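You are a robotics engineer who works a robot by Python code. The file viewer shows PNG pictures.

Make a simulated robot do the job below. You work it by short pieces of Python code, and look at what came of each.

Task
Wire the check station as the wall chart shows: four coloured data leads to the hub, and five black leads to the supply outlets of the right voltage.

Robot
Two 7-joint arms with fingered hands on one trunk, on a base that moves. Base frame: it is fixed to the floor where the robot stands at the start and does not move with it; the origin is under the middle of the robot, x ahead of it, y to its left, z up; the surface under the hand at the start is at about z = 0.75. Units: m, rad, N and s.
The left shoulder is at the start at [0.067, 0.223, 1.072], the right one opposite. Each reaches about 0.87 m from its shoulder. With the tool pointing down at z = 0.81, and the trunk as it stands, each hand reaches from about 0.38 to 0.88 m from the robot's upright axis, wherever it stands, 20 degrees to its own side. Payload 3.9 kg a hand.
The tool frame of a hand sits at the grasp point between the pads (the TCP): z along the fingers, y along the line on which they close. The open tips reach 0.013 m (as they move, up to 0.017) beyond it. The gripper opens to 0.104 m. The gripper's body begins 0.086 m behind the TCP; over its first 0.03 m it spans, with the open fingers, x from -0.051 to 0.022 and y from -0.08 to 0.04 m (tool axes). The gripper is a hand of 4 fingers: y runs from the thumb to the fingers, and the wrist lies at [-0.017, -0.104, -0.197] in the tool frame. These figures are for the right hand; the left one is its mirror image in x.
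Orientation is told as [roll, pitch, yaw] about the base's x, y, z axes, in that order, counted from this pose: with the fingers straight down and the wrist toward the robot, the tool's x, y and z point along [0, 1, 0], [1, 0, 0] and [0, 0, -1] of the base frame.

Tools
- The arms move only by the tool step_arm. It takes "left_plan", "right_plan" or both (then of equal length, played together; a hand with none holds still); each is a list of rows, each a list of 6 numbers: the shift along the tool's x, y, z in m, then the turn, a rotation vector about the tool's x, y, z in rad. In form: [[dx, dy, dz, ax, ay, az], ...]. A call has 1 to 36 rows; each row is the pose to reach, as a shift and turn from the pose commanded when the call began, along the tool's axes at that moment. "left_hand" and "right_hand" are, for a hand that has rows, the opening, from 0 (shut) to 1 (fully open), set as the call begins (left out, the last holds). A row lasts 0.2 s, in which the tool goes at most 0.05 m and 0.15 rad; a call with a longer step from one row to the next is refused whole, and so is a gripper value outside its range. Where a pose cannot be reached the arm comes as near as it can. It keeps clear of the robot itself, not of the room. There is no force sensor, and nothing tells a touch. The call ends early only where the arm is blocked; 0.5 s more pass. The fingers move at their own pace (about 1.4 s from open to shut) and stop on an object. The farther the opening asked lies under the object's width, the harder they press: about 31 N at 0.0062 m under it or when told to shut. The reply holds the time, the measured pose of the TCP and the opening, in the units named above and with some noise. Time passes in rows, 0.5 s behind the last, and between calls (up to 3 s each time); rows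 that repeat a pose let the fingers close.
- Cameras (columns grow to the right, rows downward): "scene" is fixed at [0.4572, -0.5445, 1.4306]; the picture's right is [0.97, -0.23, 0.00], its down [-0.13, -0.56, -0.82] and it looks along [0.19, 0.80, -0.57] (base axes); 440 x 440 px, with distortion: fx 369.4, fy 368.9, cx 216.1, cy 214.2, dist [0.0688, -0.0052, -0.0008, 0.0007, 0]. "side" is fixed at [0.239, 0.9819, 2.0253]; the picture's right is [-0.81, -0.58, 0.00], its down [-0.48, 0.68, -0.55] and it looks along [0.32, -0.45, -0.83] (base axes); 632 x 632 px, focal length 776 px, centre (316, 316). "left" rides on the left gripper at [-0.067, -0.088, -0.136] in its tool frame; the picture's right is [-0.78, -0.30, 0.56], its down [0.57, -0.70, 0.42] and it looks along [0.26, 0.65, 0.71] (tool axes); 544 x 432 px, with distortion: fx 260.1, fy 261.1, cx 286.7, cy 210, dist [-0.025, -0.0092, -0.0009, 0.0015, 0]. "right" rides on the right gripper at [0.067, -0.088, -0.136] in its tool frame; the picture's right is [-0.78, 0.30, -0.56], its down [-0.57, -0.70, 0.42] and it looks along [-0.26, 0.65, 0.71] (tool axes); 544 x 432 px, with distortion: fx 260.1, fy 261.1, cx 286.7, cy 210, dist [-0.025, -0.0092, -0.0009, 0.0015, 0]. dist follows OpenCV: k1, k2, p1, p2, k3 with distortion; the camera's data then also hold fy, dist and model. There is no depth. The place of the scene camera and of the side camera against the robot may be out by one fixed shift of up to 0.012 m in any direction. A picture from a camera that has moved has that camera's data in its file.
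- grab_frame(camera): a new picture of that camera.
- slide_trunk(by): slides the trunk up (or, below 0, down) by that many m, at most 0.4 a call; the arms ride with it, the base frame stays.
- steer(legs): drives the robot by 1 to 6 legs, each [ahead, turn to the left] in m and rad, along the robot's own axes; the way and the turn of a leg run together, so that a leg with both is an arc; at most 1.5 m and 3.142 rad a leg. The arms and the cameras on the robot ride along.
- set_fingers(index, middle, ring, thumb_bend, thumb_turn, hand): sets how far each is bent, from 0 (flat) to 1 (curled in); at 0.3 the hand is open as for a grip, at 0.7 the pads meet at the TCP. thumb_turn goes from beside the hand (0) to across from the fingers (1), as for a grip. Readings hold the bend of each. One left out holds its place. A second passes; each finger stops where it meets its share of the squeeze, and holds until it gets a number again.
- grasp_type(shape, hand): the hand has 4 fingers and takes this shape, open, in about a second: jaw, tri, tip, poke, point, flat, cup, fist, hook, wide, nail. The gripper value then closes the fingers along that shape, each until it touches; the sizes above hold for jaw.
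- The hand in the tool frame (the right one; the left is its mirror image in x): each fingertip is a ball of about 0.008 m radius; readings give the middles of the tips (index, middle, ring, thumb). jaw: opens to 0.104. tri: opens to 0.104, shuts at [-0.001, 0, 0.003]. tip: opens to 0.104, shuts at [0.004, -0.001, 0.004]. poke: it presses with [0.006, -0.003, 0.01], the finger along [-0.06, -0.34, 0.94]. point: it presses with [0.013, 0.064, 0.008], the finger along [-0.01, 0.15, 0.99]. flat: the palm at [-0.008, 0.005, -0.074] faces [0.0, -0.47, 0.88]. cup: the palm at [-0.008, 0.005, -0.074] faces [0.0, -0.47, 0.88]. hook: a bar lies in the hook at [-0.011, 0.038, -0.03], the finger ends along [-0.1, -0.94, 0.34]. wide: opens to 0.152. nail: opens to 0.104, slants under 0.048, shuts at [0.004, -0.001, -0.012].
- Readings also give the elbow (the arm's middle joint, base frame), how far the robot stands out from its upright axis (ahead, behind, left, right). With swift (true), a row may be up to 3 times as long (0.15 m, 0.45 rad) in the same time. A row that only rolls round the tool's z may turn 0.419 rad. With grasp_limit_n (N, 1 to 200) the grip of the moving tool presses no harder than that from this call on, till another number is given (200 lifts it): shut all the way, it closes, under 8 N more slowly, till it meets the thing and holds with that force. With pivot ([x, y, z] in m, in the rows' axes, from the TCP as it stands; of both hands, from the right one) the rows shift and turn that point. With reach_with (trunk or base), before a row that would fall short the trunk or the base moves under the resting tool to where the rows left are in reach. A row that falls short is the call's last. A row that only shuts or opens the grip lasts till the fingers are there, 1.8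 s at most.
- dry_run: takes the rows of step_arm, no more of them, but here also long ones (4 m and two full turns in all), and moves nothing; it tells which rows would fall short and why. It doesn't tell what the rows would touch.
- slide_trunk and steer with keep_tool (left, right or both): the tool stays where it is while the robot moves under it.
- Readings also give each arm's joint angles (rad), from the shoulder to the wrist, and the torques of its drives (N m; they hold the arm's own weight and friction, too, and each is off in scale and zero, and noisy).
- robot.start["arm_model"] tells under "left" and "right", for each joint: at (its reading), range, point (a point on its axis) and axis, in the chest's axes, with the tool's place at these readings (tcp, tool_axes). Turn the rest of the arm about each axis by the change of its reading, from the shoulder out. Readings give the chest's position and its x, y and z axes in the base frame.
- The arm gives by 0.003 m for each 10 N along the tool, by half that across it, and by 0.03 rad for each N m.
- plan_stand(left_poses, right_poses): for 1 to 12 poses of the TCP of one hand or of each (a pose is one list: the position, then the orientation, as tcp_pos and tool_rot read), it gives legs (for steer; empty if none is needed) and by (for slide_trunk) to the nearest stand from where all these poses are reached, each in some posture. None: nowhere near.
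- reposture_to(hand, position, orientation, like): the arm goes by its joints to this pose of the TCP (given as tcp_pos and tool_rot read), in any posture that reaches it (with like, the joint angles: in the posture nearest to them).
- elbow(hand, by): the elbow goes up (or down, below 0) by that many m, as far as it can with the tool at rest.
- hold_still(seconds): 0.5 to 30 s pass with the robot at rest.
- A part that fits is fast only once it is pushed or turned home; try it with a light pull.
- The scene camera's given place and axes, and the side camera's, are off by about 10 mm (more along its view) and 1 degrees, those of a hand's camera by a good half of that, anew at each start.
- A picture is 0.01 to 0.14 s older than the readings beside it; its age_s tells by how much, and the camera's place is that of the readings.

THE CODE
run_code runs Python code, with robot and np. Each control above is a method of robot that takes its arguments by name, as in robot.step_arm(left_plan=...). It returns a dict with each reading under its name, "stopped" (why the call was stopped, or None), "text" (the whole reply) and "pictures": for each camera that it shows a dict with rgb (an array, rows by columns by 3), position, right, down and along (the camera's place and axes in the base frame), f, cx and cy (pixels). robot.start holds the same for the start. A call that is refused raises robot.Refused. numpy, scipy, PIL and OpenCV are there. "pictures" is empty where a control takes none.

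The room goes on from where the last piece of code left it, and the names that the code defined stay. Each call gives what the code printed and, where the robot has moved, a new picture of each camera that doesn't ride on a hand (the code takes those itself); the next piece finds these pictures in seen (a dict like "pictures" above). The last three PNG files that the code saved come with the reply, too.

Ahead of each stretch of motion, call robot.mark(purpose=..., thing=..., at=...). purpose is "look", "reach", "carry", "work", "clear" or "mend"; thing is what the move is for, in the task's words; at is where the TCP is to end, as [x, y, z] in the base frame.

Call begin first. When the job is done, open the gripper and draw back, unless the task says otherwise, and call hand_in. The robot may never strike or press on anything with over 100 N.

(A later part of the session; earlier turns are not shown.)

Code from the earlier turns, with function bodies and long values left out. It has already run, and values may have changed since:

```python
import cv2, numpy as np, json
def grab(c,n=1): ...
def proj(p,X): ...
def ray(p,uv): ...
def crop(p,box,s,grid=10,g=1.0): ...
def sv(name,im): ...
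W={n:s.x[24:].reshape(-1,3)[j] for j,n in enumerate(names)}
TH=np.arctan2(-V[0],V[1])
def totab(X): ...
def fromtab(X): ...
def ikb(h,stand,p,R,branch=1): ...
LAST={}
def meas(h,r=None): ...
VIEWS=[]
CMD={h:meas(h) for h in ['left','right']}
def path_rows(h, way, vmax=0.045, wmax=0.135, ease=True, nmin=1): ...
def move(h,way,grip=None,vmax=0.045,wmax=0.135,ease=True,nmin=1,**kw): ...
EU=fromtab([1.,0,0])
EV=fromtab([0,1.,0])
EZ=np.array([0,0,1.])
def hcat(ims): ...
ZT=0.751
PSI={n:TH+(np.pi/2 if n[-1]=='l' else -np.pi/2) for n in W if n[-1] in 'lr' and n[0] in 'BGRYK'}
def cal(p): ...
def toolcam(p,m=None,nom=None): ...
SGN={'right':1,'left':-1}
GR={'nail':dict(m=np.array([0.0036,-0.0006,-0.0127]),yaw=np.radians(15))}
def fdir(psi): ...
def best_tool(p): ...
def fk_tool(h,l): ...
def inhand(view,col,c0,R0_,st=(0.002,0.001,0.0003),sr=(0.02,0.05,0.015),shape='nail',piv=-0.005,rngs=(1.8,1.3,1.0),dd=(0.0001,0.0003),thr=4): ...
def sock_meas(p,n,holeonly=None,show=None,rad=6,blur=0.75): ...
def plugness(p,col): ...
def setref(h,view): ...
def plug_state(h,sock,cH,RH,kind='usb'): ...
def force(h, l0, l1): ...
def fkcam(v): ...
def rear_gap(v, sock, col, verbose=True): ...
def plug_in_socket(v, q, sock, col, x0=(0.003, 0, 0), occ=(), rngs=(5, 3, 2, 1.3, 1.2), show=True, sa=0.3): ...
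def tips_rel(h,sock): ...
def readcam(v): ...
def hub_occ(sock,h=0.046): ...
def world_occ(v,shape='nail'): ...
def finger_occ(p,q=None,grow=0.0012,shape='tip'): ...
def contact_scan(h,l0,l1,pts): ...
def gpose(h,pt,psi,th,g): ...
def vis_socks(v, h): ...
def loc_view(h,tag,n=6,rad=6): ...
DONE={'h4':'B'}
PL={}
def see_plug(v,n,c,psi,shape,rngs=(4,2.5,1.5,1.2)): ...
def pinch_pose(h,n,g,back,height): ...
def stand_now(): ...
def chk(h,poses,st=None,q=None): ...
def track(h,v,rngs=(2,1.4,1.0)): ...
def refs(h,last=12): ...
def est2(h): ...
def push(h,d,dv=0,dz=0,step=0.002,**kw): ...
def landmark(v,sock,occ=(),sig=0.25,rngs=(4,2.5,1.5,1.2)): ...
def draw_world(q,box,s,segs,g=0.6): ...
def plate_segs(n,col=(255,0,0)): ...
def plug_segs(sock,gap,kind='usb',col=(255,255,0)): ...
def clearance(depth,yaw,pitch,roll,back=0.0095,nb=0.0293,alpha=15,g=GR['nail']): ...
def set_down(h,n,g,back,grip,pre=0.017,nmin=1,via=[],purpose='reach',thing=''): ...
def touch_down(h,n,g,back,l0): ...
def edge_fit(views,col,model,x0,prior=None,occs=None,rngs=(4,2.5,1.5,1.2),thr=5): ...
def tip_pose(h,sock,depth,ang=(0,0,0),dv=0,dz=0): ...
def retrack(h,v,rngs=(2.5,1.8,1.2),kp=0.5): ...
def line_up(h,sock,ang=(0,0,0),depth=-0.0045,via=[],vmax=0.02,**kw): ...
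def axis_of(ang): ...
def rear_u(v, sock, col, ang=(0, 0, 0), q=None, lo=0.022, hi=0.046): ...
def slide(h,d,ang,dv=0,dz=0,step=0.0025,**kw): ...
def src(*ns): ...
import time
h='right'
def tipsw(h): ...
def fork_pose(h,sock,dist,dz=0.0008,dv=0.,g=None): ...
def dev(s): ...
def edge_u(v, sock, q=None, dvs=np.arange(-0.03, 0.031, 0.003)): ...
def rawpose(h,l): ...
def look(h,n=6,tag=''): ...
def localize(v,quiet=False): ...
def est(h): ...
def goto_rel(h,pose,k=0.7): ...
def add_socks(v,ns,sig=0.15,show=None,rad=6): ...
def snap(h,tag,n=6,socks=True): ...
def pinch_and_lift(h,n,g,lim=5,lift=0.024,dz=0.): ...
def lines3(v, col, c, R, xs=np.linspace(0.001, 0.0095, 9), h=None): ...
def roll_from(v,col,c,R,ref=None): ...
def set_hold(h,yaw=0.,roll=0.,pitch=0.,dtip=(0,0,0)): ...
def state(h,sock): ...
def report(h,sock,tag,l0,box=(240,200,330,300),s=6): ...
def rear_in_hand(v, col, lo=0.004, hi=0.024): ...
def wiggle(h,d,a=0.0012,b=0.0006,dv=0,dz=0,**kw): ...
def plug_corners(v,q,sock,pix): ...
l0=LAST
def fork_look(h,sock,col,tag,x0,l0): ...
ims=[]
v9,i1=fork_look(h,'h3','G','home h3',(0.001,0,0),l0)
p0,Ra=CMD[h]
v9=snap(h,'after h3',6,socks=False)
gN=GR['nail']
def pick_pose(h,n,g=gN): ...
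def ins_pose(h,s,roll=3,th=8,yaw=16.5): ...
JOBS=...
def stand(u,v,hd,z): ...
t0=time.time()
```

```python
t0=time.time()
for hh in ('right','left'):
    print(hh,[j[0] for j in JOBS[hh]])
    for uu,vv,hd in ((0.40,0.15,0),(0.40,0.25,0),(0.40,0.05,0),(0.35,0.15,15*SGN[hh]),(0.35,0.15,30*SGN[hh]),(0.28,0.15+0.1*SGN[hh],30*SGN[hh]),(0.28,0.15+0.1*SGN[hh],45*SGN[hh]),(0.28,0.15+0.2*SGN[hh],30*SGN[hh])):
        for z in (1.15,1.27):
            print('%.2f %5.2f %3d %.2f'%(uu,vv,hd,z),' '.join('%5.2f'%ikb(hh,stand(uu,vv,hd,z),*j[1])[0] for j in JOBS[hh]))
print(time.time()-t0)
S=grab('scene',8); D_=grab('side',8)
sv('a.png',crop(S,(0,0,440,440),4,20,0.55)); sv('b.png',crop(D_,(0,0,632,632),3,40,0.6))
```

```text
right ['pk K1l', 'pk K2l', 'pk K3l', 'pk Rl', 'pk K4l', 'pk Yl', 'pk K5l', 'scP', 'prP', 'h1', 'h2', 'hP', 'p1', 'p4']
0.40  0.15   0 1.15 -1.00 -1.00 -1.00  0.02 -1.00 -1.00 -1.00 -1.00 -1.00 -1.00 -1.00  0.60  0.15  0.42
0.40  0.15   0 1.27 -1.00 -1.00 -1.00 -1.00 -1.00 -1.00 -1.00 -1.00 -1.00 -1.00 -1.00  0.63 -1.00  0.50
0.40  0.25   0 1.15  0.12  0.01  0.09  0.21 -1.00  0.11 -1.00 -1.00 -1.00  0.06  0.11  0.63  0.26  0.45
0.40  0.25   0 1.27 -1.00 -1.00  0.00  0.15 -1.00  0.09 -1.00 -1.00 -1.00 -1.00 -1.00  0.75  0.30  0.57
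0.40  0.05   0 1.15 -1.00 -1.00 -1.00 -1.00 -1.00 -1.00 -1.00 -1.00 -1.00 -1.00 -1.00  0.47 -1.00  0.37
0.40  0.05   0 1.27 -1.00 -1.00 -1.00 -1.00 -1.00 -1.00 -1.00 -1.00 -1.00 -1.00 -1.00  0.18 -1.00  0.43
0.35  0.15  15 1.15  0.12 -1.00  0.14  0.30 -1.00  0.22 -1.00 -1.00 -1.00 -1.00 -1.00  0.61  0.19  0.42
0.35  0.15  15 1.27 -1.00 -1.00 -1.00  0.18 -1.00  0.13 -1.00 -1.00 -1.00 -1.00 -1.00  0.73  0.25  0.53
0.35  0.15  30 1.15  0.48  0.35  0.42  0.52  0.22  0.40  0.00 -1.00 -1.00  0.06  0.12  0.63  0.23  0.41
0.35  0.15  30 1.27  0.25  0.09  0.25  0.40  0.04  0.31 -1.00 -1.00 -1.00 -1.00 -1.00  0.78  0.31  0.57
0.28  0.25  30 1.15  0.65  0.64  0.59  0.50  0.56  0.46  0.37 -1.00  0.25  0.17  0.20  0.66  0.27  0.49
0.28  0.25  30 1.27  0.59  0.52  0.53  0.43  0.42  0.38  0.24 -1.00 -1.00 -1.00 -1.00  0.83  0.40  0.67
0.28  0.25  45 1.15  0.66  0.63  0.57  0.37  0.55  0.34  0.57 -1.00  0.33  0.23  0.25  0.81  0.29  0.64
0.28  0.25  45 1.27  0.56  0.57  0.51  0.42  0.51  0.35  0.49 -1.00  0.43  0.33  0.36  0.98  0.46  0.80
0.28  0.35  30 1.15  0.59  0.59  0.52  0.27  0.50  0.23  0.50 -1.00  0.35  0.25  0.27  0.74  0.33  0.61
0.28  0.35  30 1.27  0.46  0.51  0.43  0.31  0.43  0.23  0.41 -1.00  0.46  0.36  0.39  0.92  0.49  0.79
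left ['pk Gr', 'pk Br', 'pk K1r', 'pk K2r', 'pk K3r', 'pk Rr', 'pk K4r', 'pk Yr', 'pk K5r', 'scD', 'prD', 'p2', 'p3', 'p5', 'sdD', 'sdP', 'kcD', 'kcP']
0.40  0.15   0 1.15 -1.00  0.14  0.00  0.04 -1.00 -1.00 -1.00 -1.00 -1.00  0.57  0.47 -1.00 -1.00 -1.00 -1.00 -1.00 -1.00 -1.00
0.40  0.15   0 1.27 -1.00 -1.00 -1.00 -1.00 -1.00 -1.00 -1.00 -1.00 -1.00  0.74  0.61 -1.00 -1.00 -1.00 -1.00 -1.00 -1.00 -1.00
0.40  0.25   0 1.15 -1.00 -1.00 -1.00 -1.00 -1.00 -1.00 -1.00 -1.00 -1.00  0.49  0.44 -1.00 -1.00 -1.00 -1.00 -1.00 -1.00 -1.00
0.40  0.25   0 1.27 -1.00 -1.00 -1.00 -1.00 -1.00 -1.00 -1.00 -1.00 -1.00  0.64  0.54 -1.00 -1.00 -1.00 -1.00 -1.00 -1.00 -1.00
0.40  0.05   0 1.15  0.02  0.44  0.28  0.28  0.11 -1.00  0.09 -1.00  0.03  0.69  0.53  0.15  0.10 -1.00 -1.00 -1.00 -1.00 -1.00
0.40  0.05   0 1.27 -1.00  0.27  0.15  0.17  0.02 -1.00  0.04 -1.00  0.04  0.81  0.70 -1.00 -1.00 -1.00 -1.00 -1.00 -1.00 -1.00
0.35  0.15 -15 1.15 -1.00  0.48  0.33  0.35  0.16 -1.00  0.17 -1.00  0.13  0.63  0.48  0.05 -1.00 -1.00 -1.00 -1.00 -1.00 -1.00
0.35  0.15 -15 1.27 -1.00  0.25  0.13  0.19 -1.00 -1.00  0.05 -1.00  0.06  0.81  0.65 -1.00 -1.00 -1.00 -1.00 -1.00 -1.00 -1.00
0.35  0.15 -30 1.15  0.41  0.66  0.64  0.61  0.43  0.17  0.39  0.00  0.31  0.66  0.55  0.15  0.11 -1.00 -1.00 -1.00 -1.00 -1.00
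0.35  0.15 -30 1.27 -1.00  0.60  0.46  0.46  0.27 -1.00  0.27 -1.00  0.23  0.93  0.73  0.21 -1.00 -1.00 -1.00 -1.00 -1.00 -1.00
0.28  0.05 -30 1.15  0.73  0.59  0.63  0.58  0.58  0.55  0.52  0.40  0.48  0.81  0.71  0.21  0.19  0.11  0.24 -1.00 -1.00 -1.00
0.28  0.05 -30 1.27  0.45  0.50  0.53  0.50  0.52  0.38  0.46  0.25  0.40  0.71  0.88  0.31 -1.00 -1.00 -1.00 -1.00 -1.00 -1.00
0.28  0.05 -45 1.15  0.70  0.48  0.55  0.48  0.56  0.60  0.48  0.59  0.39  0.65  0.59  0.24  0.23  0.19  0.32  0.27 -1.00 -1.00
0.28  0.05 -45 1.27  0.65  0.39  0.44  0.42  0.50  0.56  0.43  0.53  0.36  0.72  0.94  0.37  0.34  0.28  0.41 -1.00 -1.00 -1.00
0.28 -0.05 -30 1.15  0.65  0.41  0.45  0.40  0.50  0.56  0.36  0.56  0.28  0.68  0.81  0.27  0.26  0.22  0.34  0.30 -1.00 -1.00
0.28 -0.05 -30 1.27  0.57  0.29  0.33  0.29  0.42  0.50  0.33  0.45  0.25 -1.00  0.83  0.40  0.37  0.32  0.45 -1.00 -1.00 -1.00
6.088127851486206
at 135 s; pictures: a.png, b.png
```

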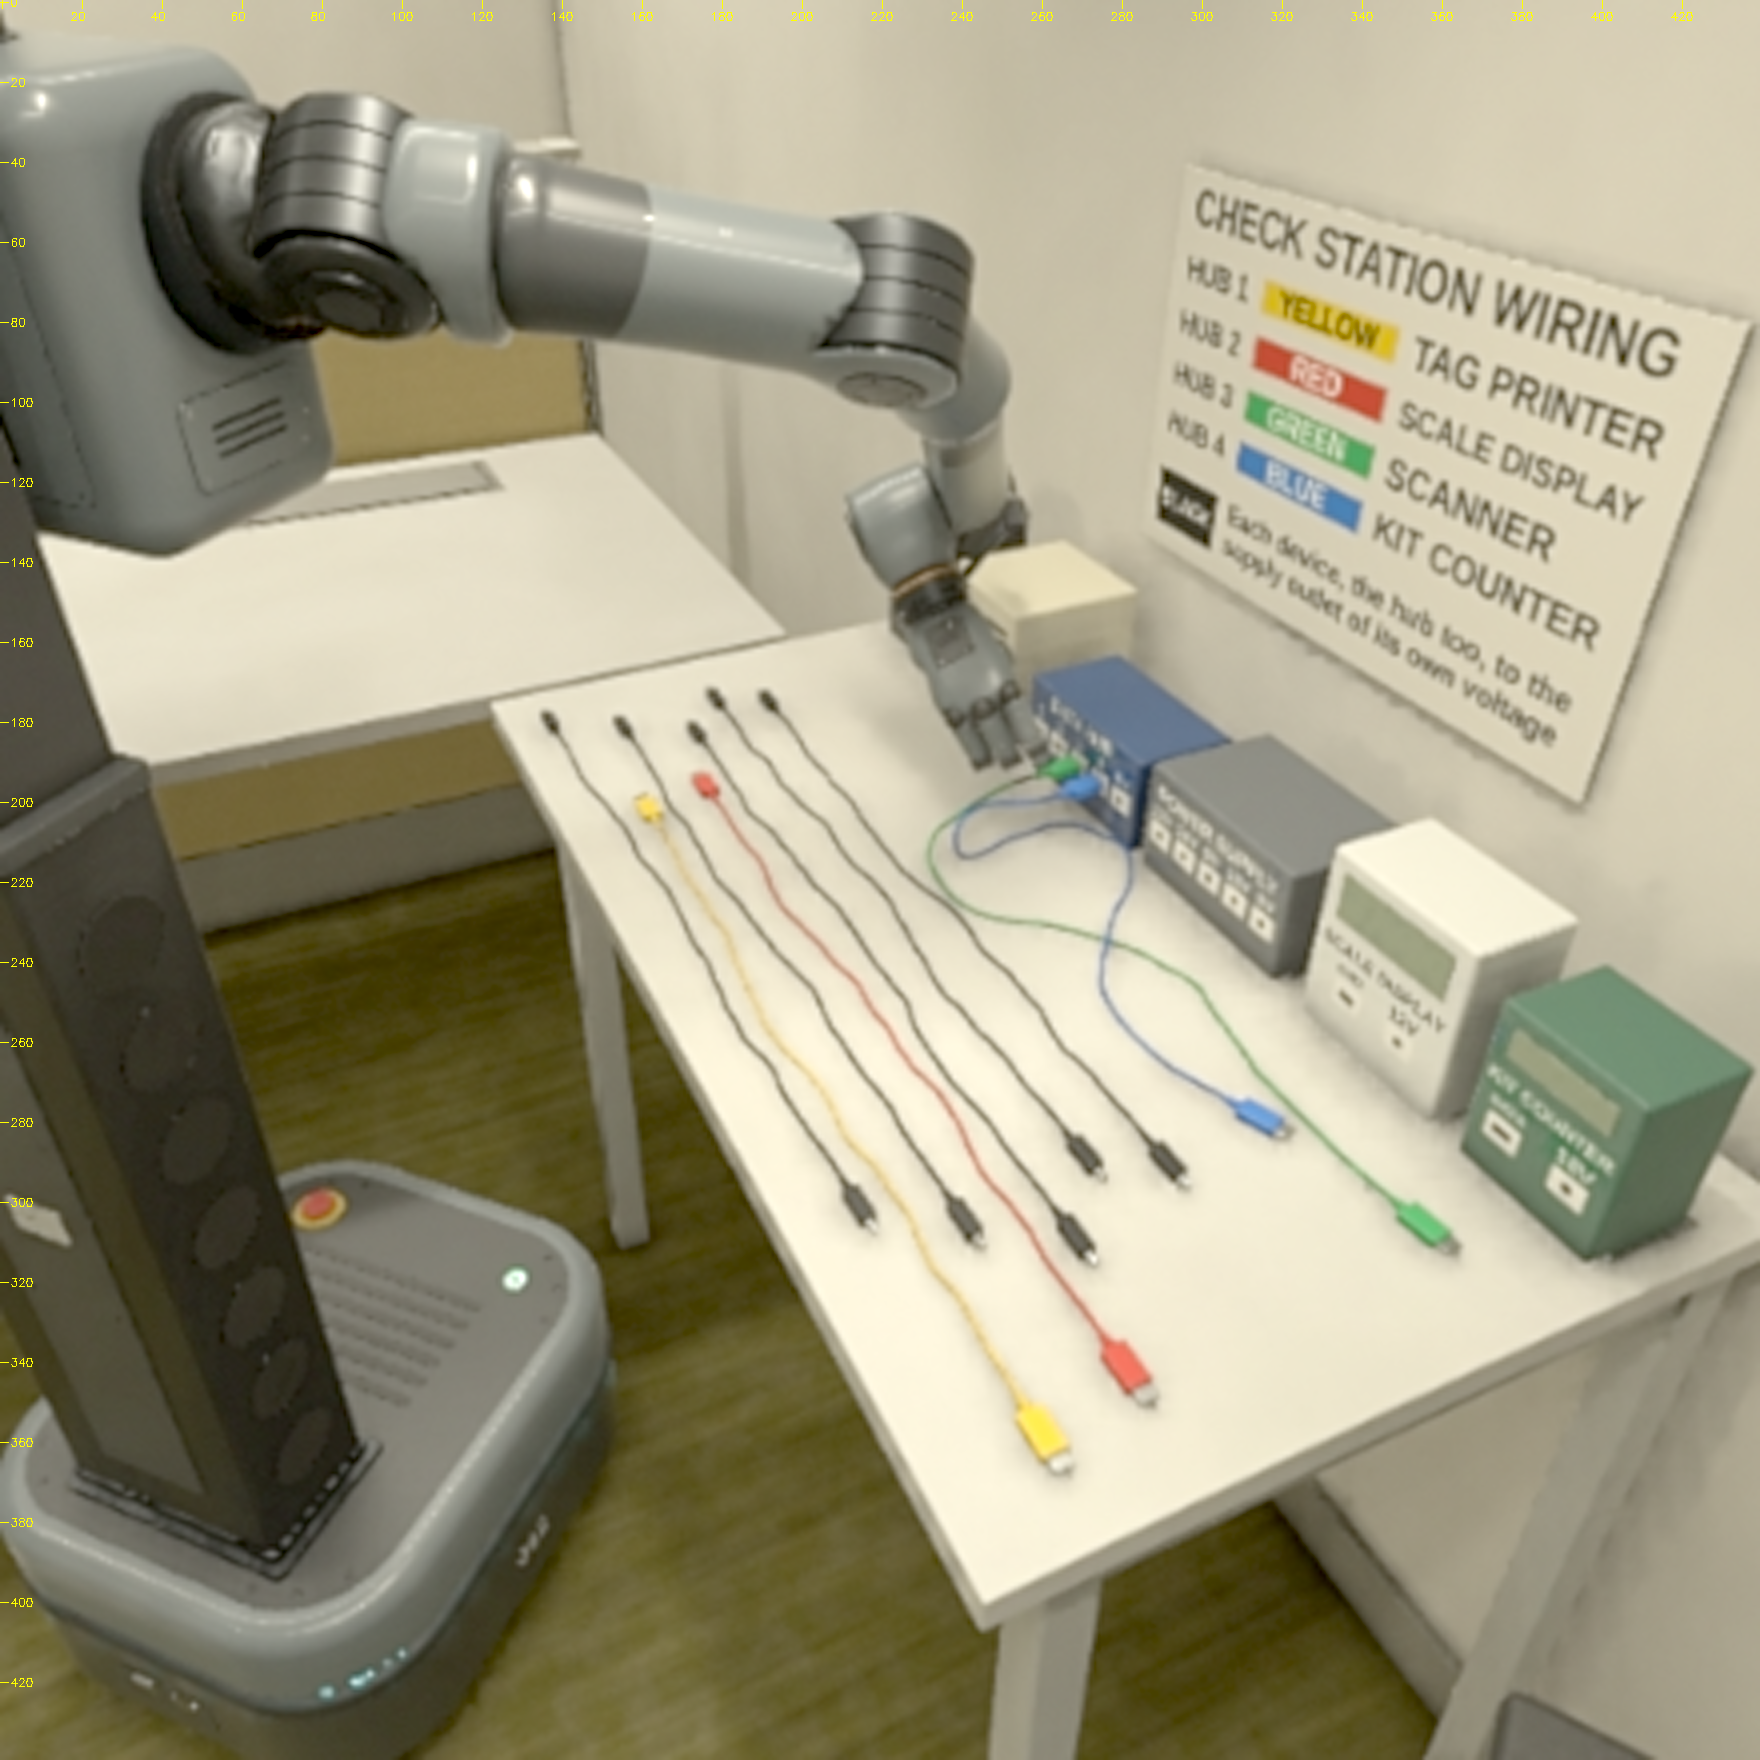

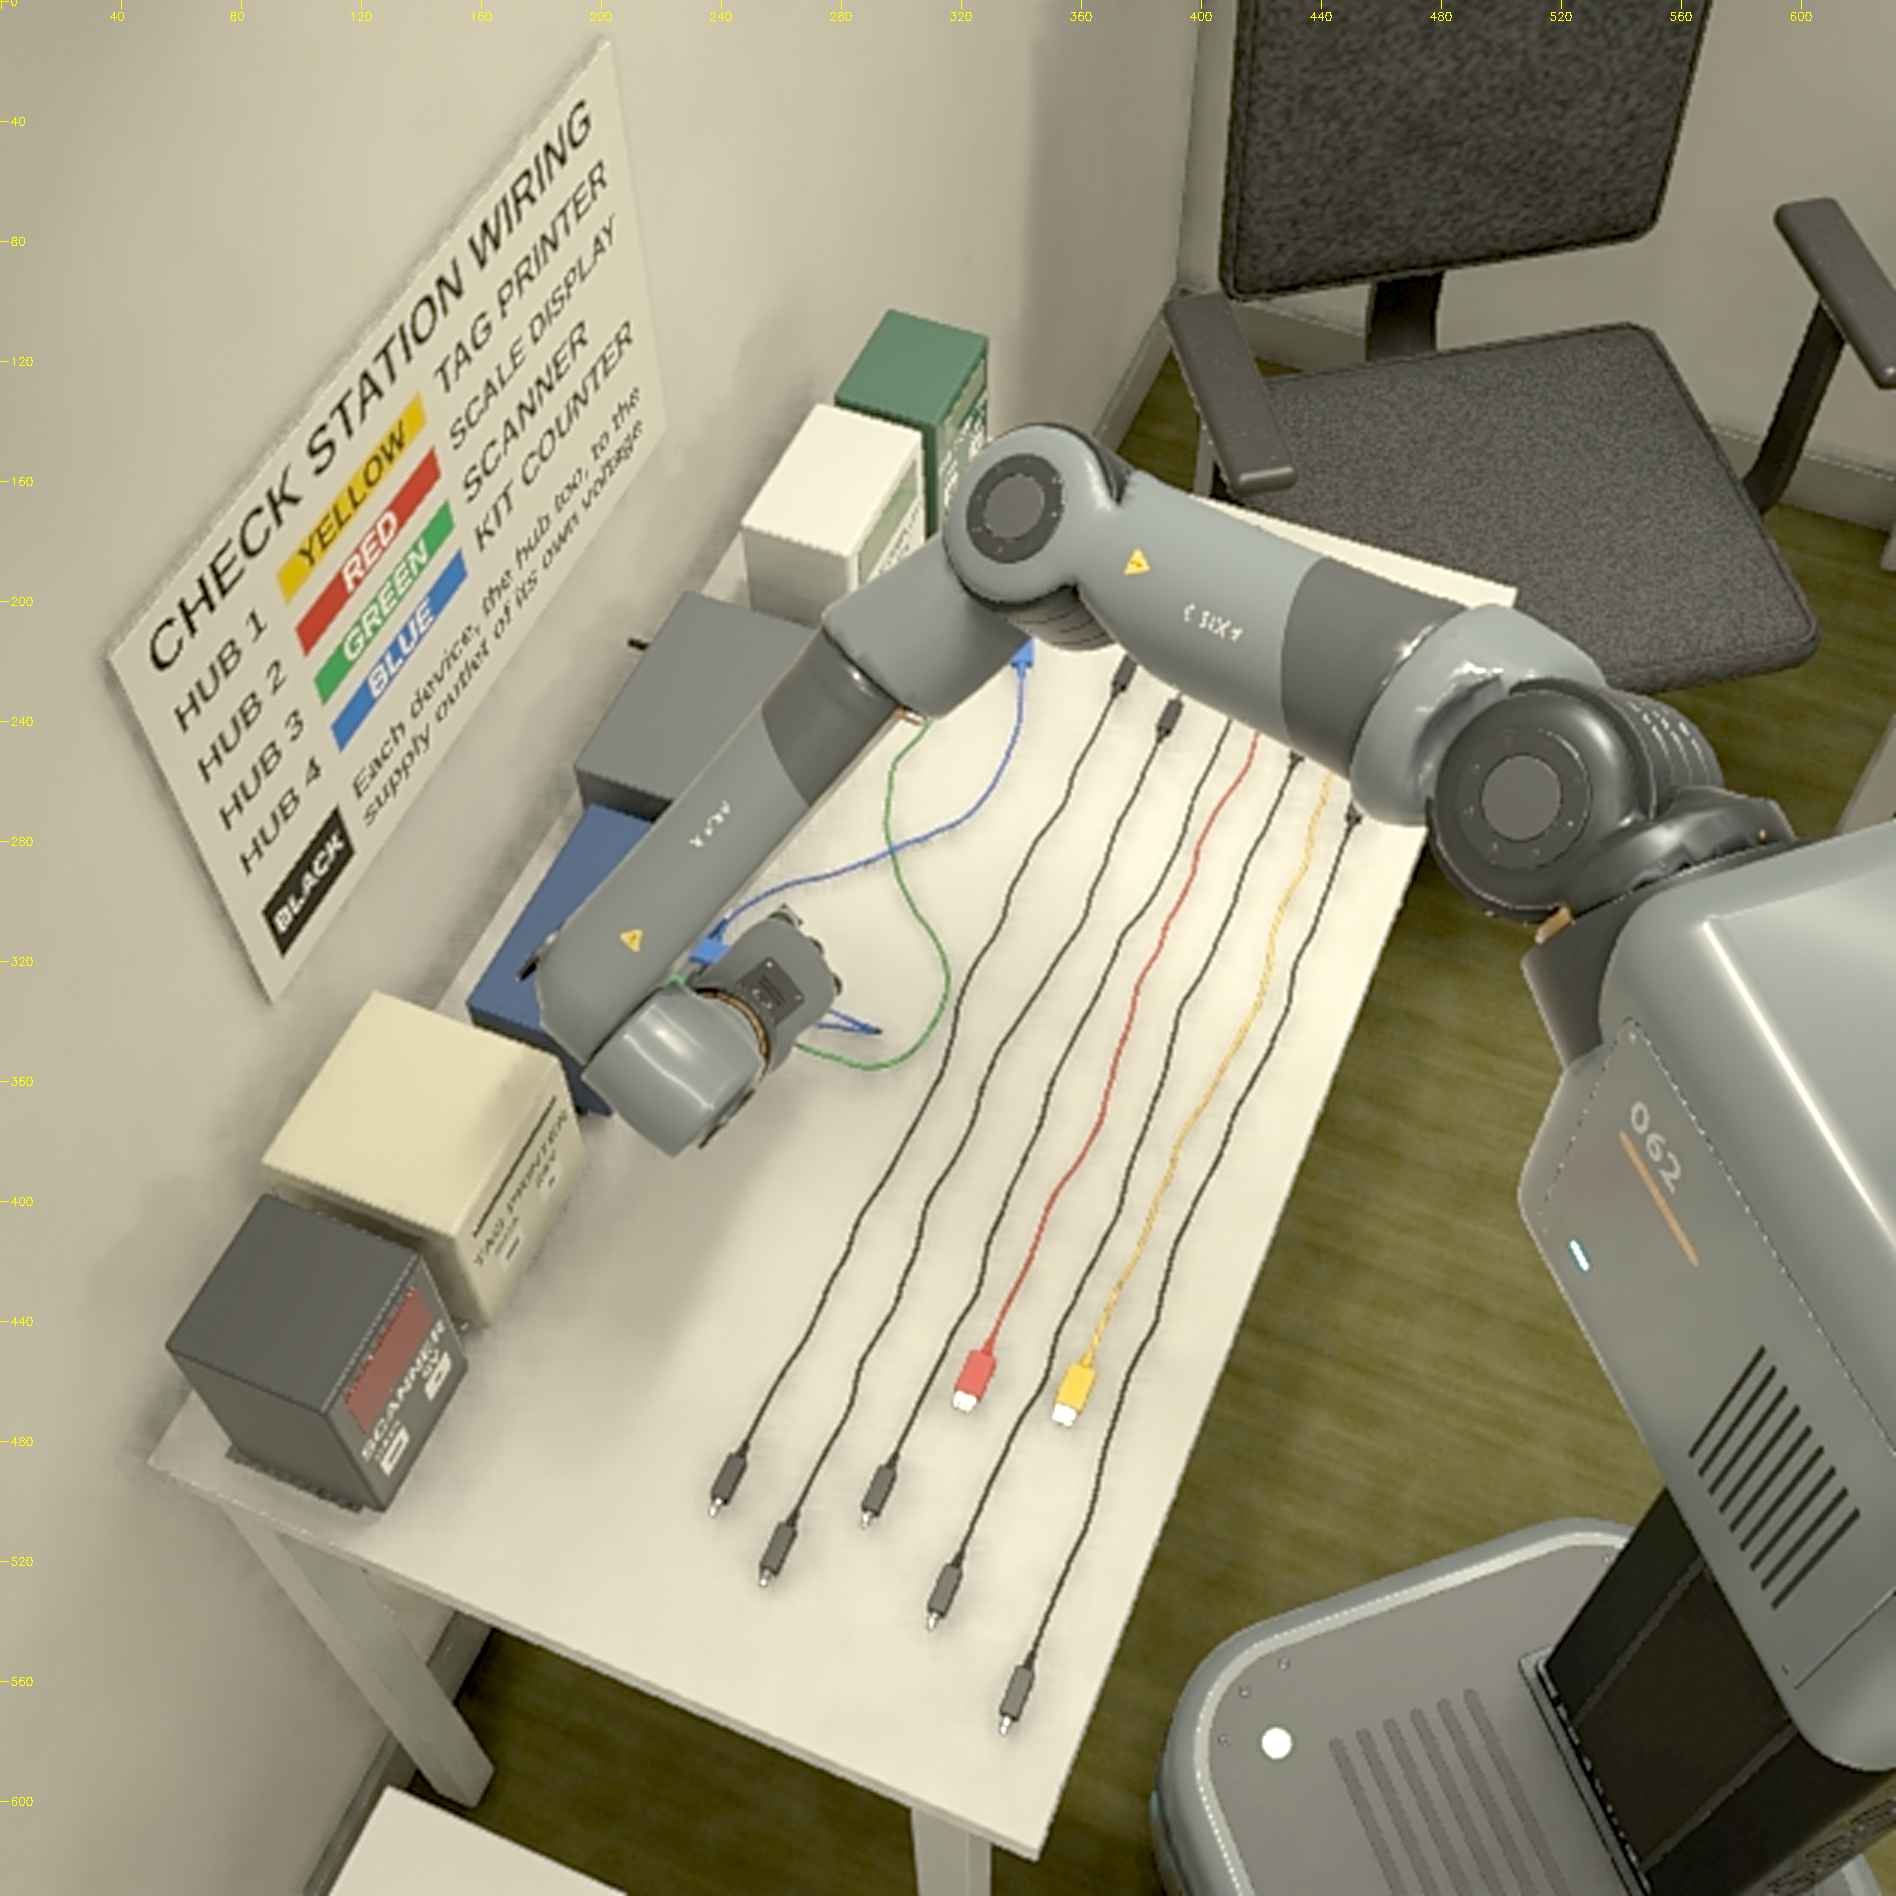

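```python
vv=VIEWS[-1]; tc=toolcam(vv)
sv('a.png',crop(vv,(250,130,420,360),7,10,0.45))
qs=cal(dict(S,cam='scene',hand=None)); tp,tR=best_tool(vv); segs=[]
def box_segs(lo,hi,col):
    P=[np.array([x,y,z]) for x in (lo[0],hi[0]) for y in (lo[1],hi[1]) for z in (lo[2],hi[2])]
    return [(tp+tR@P[i],tp+tR@P[j],col) for i in range(8) for j in range(i) if bin(i^j).count('1')==1]
for z in (-0.01,-0.02,-0.03): segs.append((tp+tR@[-0.045,0.012,z],tp+tR@[0.0,0.012,z],(255,0,0)))
segs+=box_segs([-0.051,-0.08,-0.116],[0.022,0.04,-0.086],(0,255,0))
segs.append((tp+tR@vv['tips'][0],tp+tR@vv['tips'][3],(255,255,0)))
sv('b.png',draw_world(qs,(205,125,285,205),14,segs,0.5))
print(vv['tips'],vv['bend'])
```

```text
[[ 0.009   0.018  -0.0117]
 [-0.011  -0.0028 -0.0464]
 [-0.0297 -0.0074 -0.0539]
 [ 0.0009 -0.0189 -0.0125]] [0.72, 0.93, 0.95, 0.5, 1.0]
at 135 s; pictures: a.png, b.png
```

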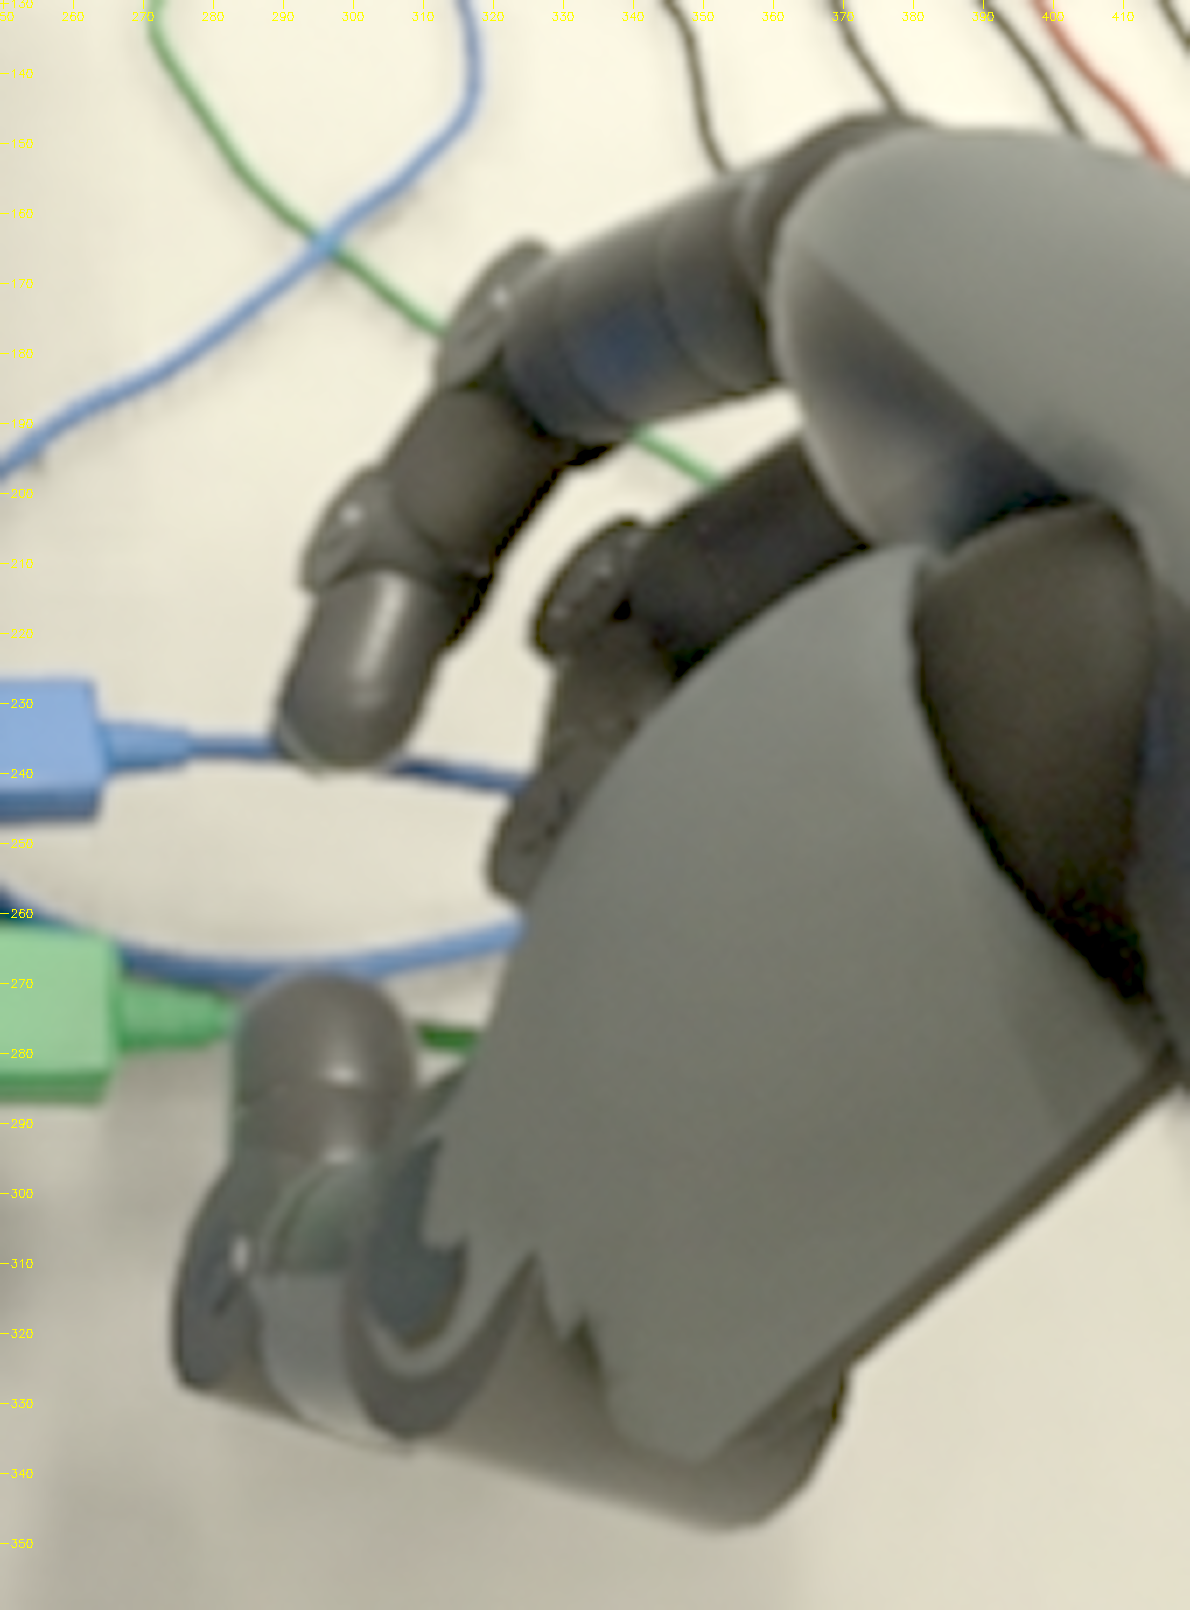

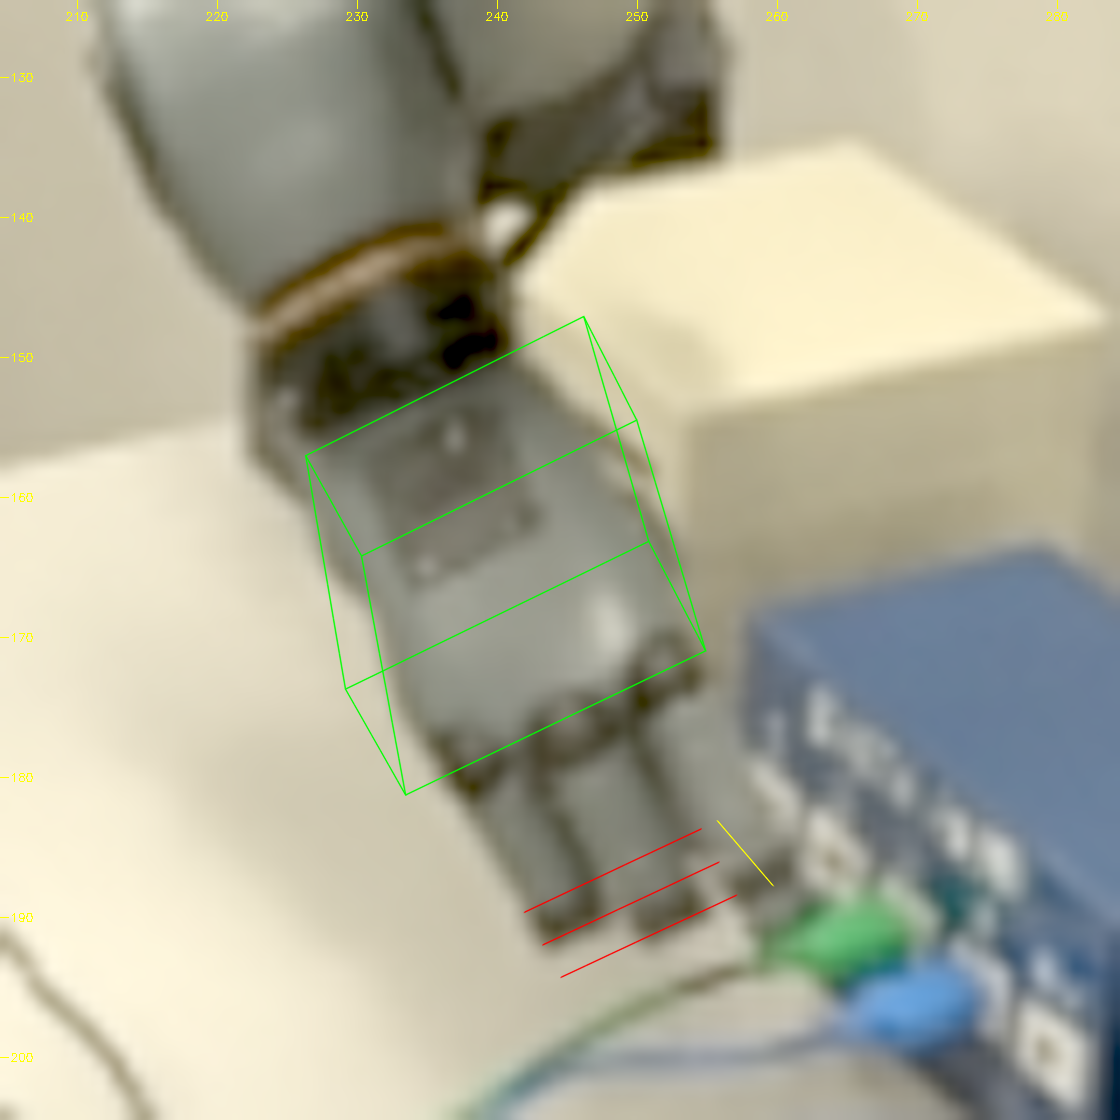

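```python
qc=cal(vv); C=qc['position']; segs=[(C,C+qc['along']*0.02,(255,0,0)),(C,C+qc['right']*0.02,(0,255,0)),(C,C+qc['down']*0.02,(0,128,255))]
segs+=[(tp+tR@[-0.017,-0.104,-0.197],tp+tR@[-0.013,-0.02,-0.10],(255,255,0))]
qd=cal(dict(D_,cam='side',hand=None))
sv('a.png',hcat([draw_world(qs,(215,105,275,165),15,segs,0.5),crop(qs,(215,105,275,165),15,10,0.4)]))
u_=proj(qd,C)[0].astype(int); print(u_)
sv('b.png',draw_world(qd,(u_[0]-50,u_[1]-50,u_[0]+60,u_[1]+50),9,segs,0.5))
print(np.round(totab(C),3))
lp,lR=meas('left'); print(proj(qd,lp),proj(qs,lp))
```

```text
[191 316]
[0.929 0.327 0.96 ]
[[ 590.83561646 1092.86021623]] [[-21.6843611   37.75131736]]
at 135 s; pictures: a.png, b.png
```

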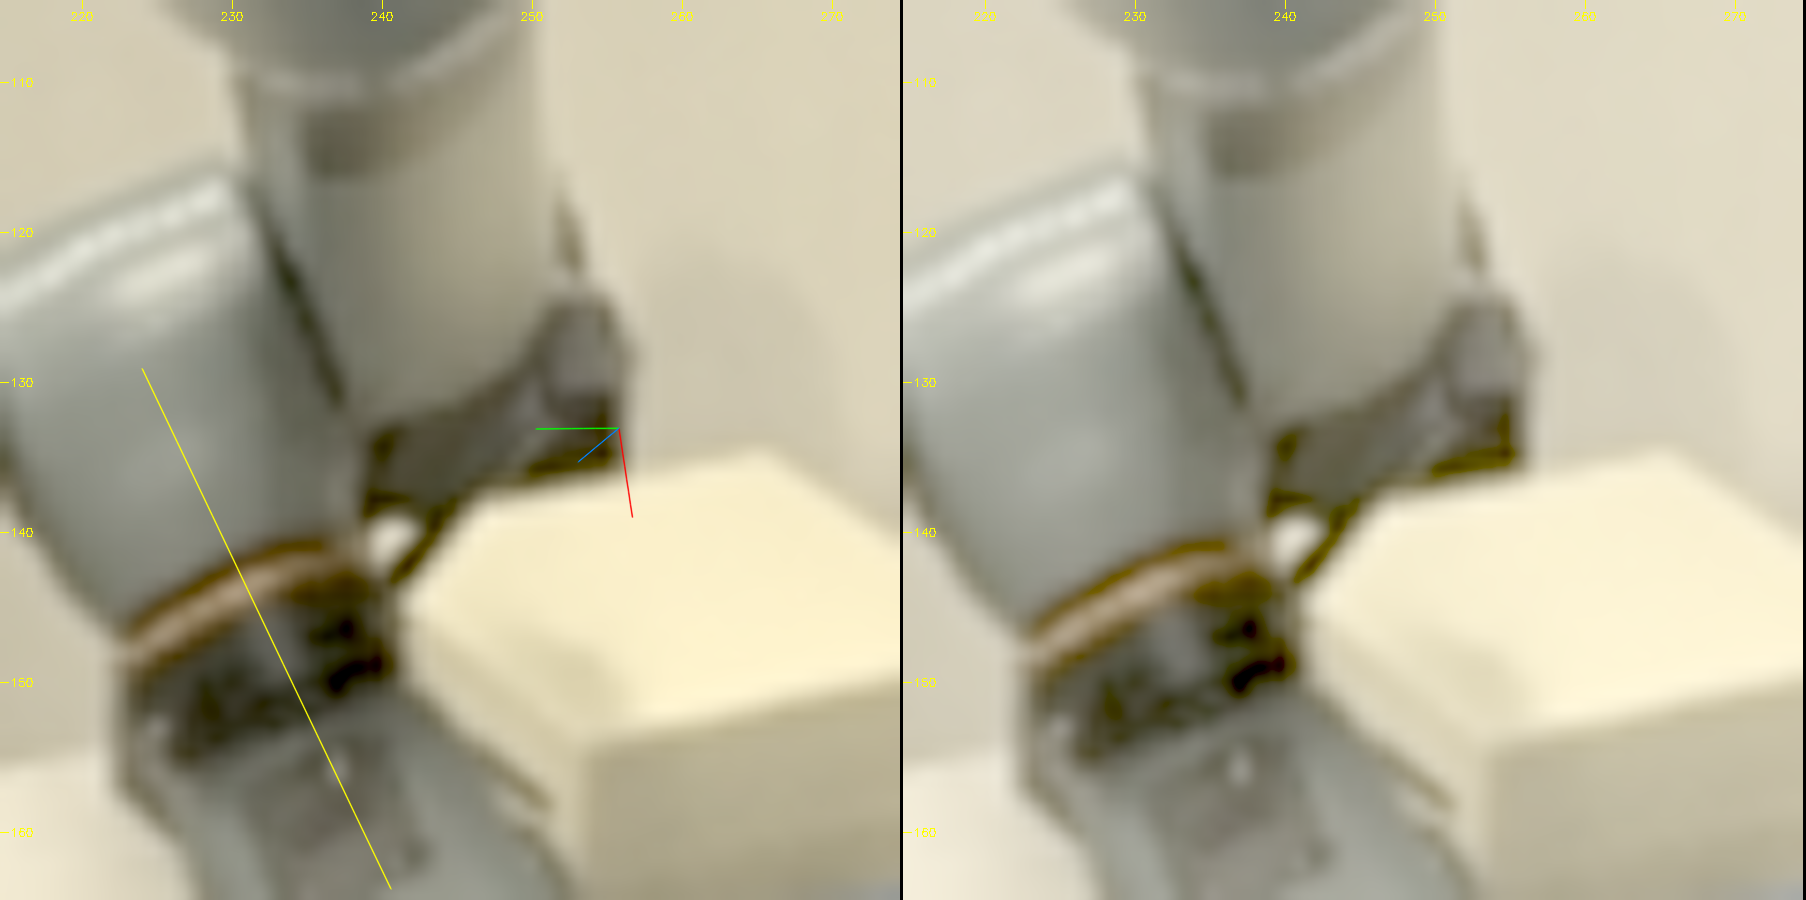

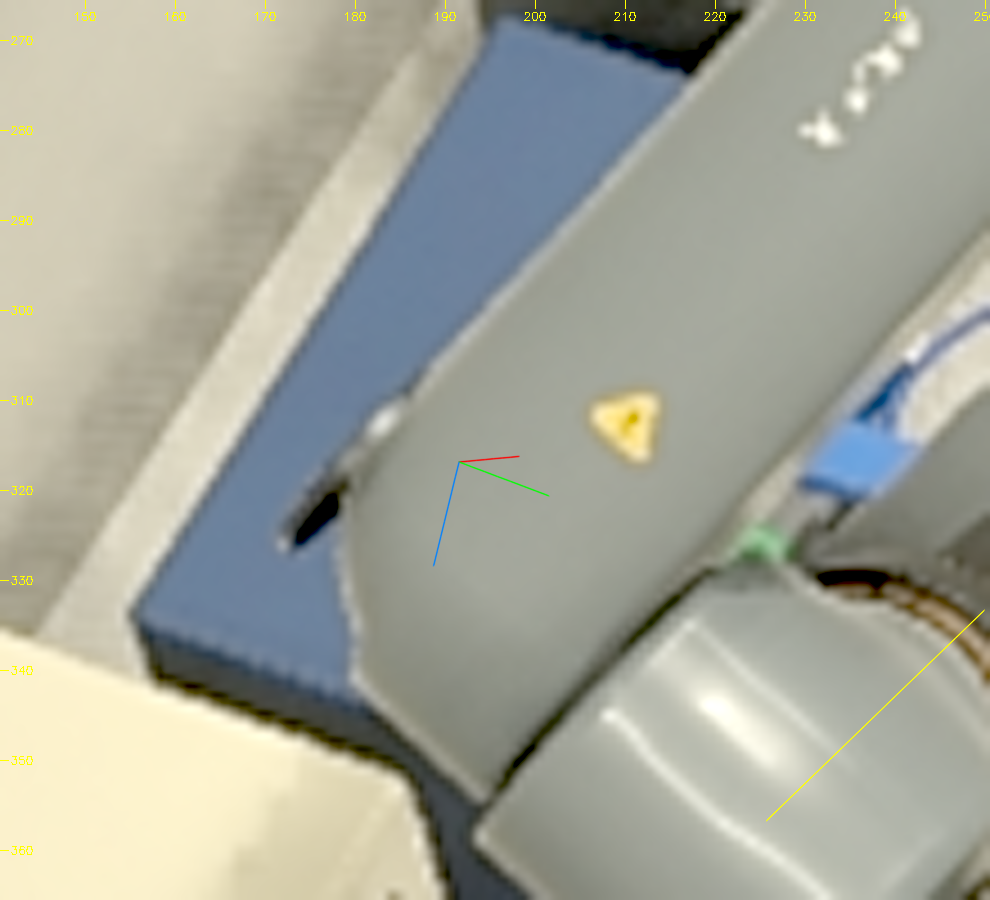

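```python
def onx(uv,x):
    d=ray(tc,uv)[0]; return np.round((tc['position']+d*(x-tc['position'][0])/d[0])*1e3,1)
for nm,uv,xs in (('index DIP',(299.5,205.5),(0.017,0.019,0.021)),('index PIP',(319,175),(0.019,0.021,0.023)),('middle PIP',(334,213.5),(-0.004,-0.002,0.)),('middle DIP',(325,248),(-0.004,-0.002,0.)),('thumb IP',(281.5,312),(0.009,0.011,0.013))):
    print(nm,[onx(uv,x).tolist() for x in xs])
st=stand_now()
for z in (1.12,1.18,1.243):
    s_=st.copy(); s_[3]=z
    print(z,'pick',[round(ikb('right',s_,*pick_pose('right','K1l',dict(gN,th=np.radians(t))))[0],2) for t in (8,12)],'scP',[(r_,round(ikb('right',s_,*ins_pose('right','scP',r_,12,14))[0],2)) for r_ in (3,-10,-20,-30)])
for r_ in (3,-10,-20):
    P=ins_pose('right','scP',r_,12,14); print(r_,np.round(totab(P[0]+P[1]@tc['position']),3))
```

```text
index DIP [[17.0, 32.8, -16.3], [19.0, 28.1, -21.1], [21.0, 23.3, -25.9]]
index PIP [[19.0, 50.7, -33.8], [21.0, 45.0, -38.1], [23.0, 39.3, -42.4]]
middle PIP [[-4.0, 34.4, -28.8], [-2.0, 31.0, -31.9], [0.0, 27.6, -35.0]]
middle DIP [[-4.0, 4.4, -28.7], [-2.0, 1.8, -31.8], [0.0, -0.8, -34.8]]
thumb IP [[9.0, -43.1, -25.4], [11.0, -44.7, -29.2], [13.0, -46.3, -33.0]]
1.12 pick [np.float64(0.5), np.float64(0.44)] scP [(3, np.float64(0.29)), (-10, np.float64(0.45)), (-20, np.float64(0.58)), (-30, np.float64(0.71))]
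1.18 pick [np.float64(0.42), np.float64(0.35)] scP [(3, np.float64(0.35)), (-10, np.float64(0.52)), (-20, np.float64(0.66)), (-30, np.float64(0.8))]
1.243 pick [np.float64(0.36), np.float64(0.29)] scP [(3, -1), (-10, np.float64(0.59)), (-20, np.float64(0.74)), (-30, np.float64(0.88))]
3 [0.974 0.599 0.933]
-10 [0.974 0.566 0.946]
-20 [0.974 0.539 0.952]
at 135 s; pictures: none, as the robot has not moved
```

```python
GR['bar']=dict(m=np.array([0.00425,-0.002,-0.0125]),yaw=np.radians(18),roll=np.radians(4),th=np.radians(15),press=0.0068,shape='nail')
def at_pose(h,n,g,back,height):
    c,psi=PL[n]; pt=c-back*fdir(psi); pt[2]=ZT+height; return gpose(h,pt,psi,g['th'],g)
def lst(p): return [float(x) for x in p]
def dry(h,way,**kw):
    r=robot.dry_run(**{h+'_plan':path_rows(h,way,**kw)}); print('dry:',r['text'][:400].replace('\n',' | ')); return r
g=GR['bar']; n='K1l'; PL[n]=(W[n].copy(),PSI[n]); print(totab(W[n]))
Pp=at_pose(h,n,g,0.0085,0.026); Pm=(Pp[0]+EZ*0.035-EV*0.03+EU*0.012,Pp[1])
way=[Pm,Pp]; dry(h,way+[at_pose(h,n,g,0.0085,0.007)])
```

```text
[0.77026141 0.50272799 0.75544826]
dry: every row is in reach | right fingertips at the last pose, as now bent (base frame): [[0.659, 0.658, 0.758], [0.636, 0.631, 0.786], [0.631, 0.611, 0.788], [0.621, 0.653, 0.757]]
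at 135 s; pictures: scene, side
```

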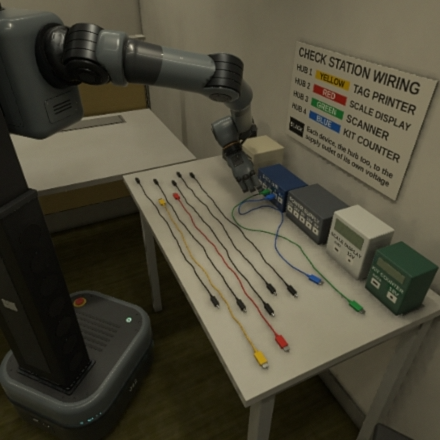

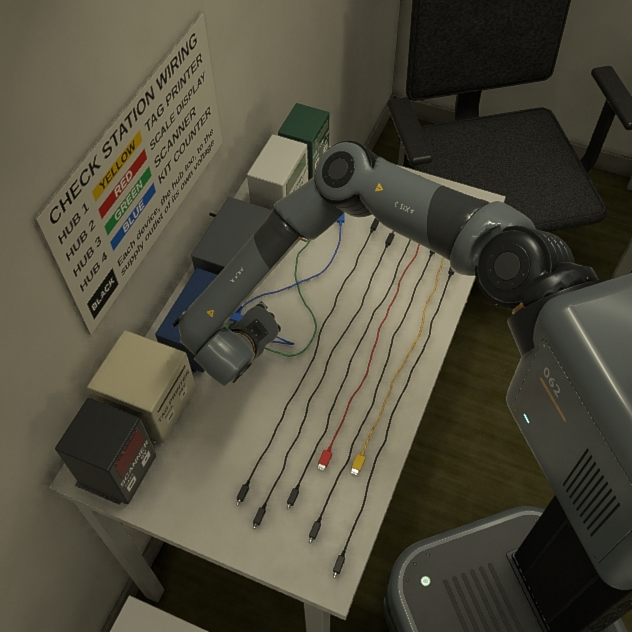

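```python
robot.mark(purpose='reach',thing='black lead for the scanner, left plug',at=lst(at_pose(h,n,g,0.0085,0.007)[0]))
move(h,way,grip=0.2)
v=snap(h,'pre '+n); c,psi,im=see_plug(v,n,*PL[n],'nail',rngs=(6,4,2.5,1.5,1.2)); l0=LAST
sv('a.png',hcat([im,crop(v,(235,220,325,300),10,10,0.5)])); sv('b.png',crop(v,(0,0,544,432),3,20,0.7))
```

```text
right rows 15 t 138.5 tab [0.7702 0.4936 0.7638] err mm [-1.6  0.6  1.1] rot err [ 0.002 -0.004  0.008] w 0.021 margin 0.15 chest z 1.2427
    scD [0.  0.4] | scP [0.1 0.4] | prD [0.1 0.7] | prP [0.1 0.7] | h1 [-0.   0.6] | h2 [-0.1  0.6]
   loc pre K1l 6 socks; off command mm [-3.1  0.3  0.4] mrad [ 3. -4. -5.] px 0.17
   plug K1l [0.77   0.5022 0.7554] moved [-0.3 -0.5] yaw 90.2 (60, 0.05, [0.8, -0.5]) tips [[-9.2, -17.6, 21.2], [-5.6, 20.0, 20.2]]
at 138 s; pictures: scene, side, a.png, b.png
```

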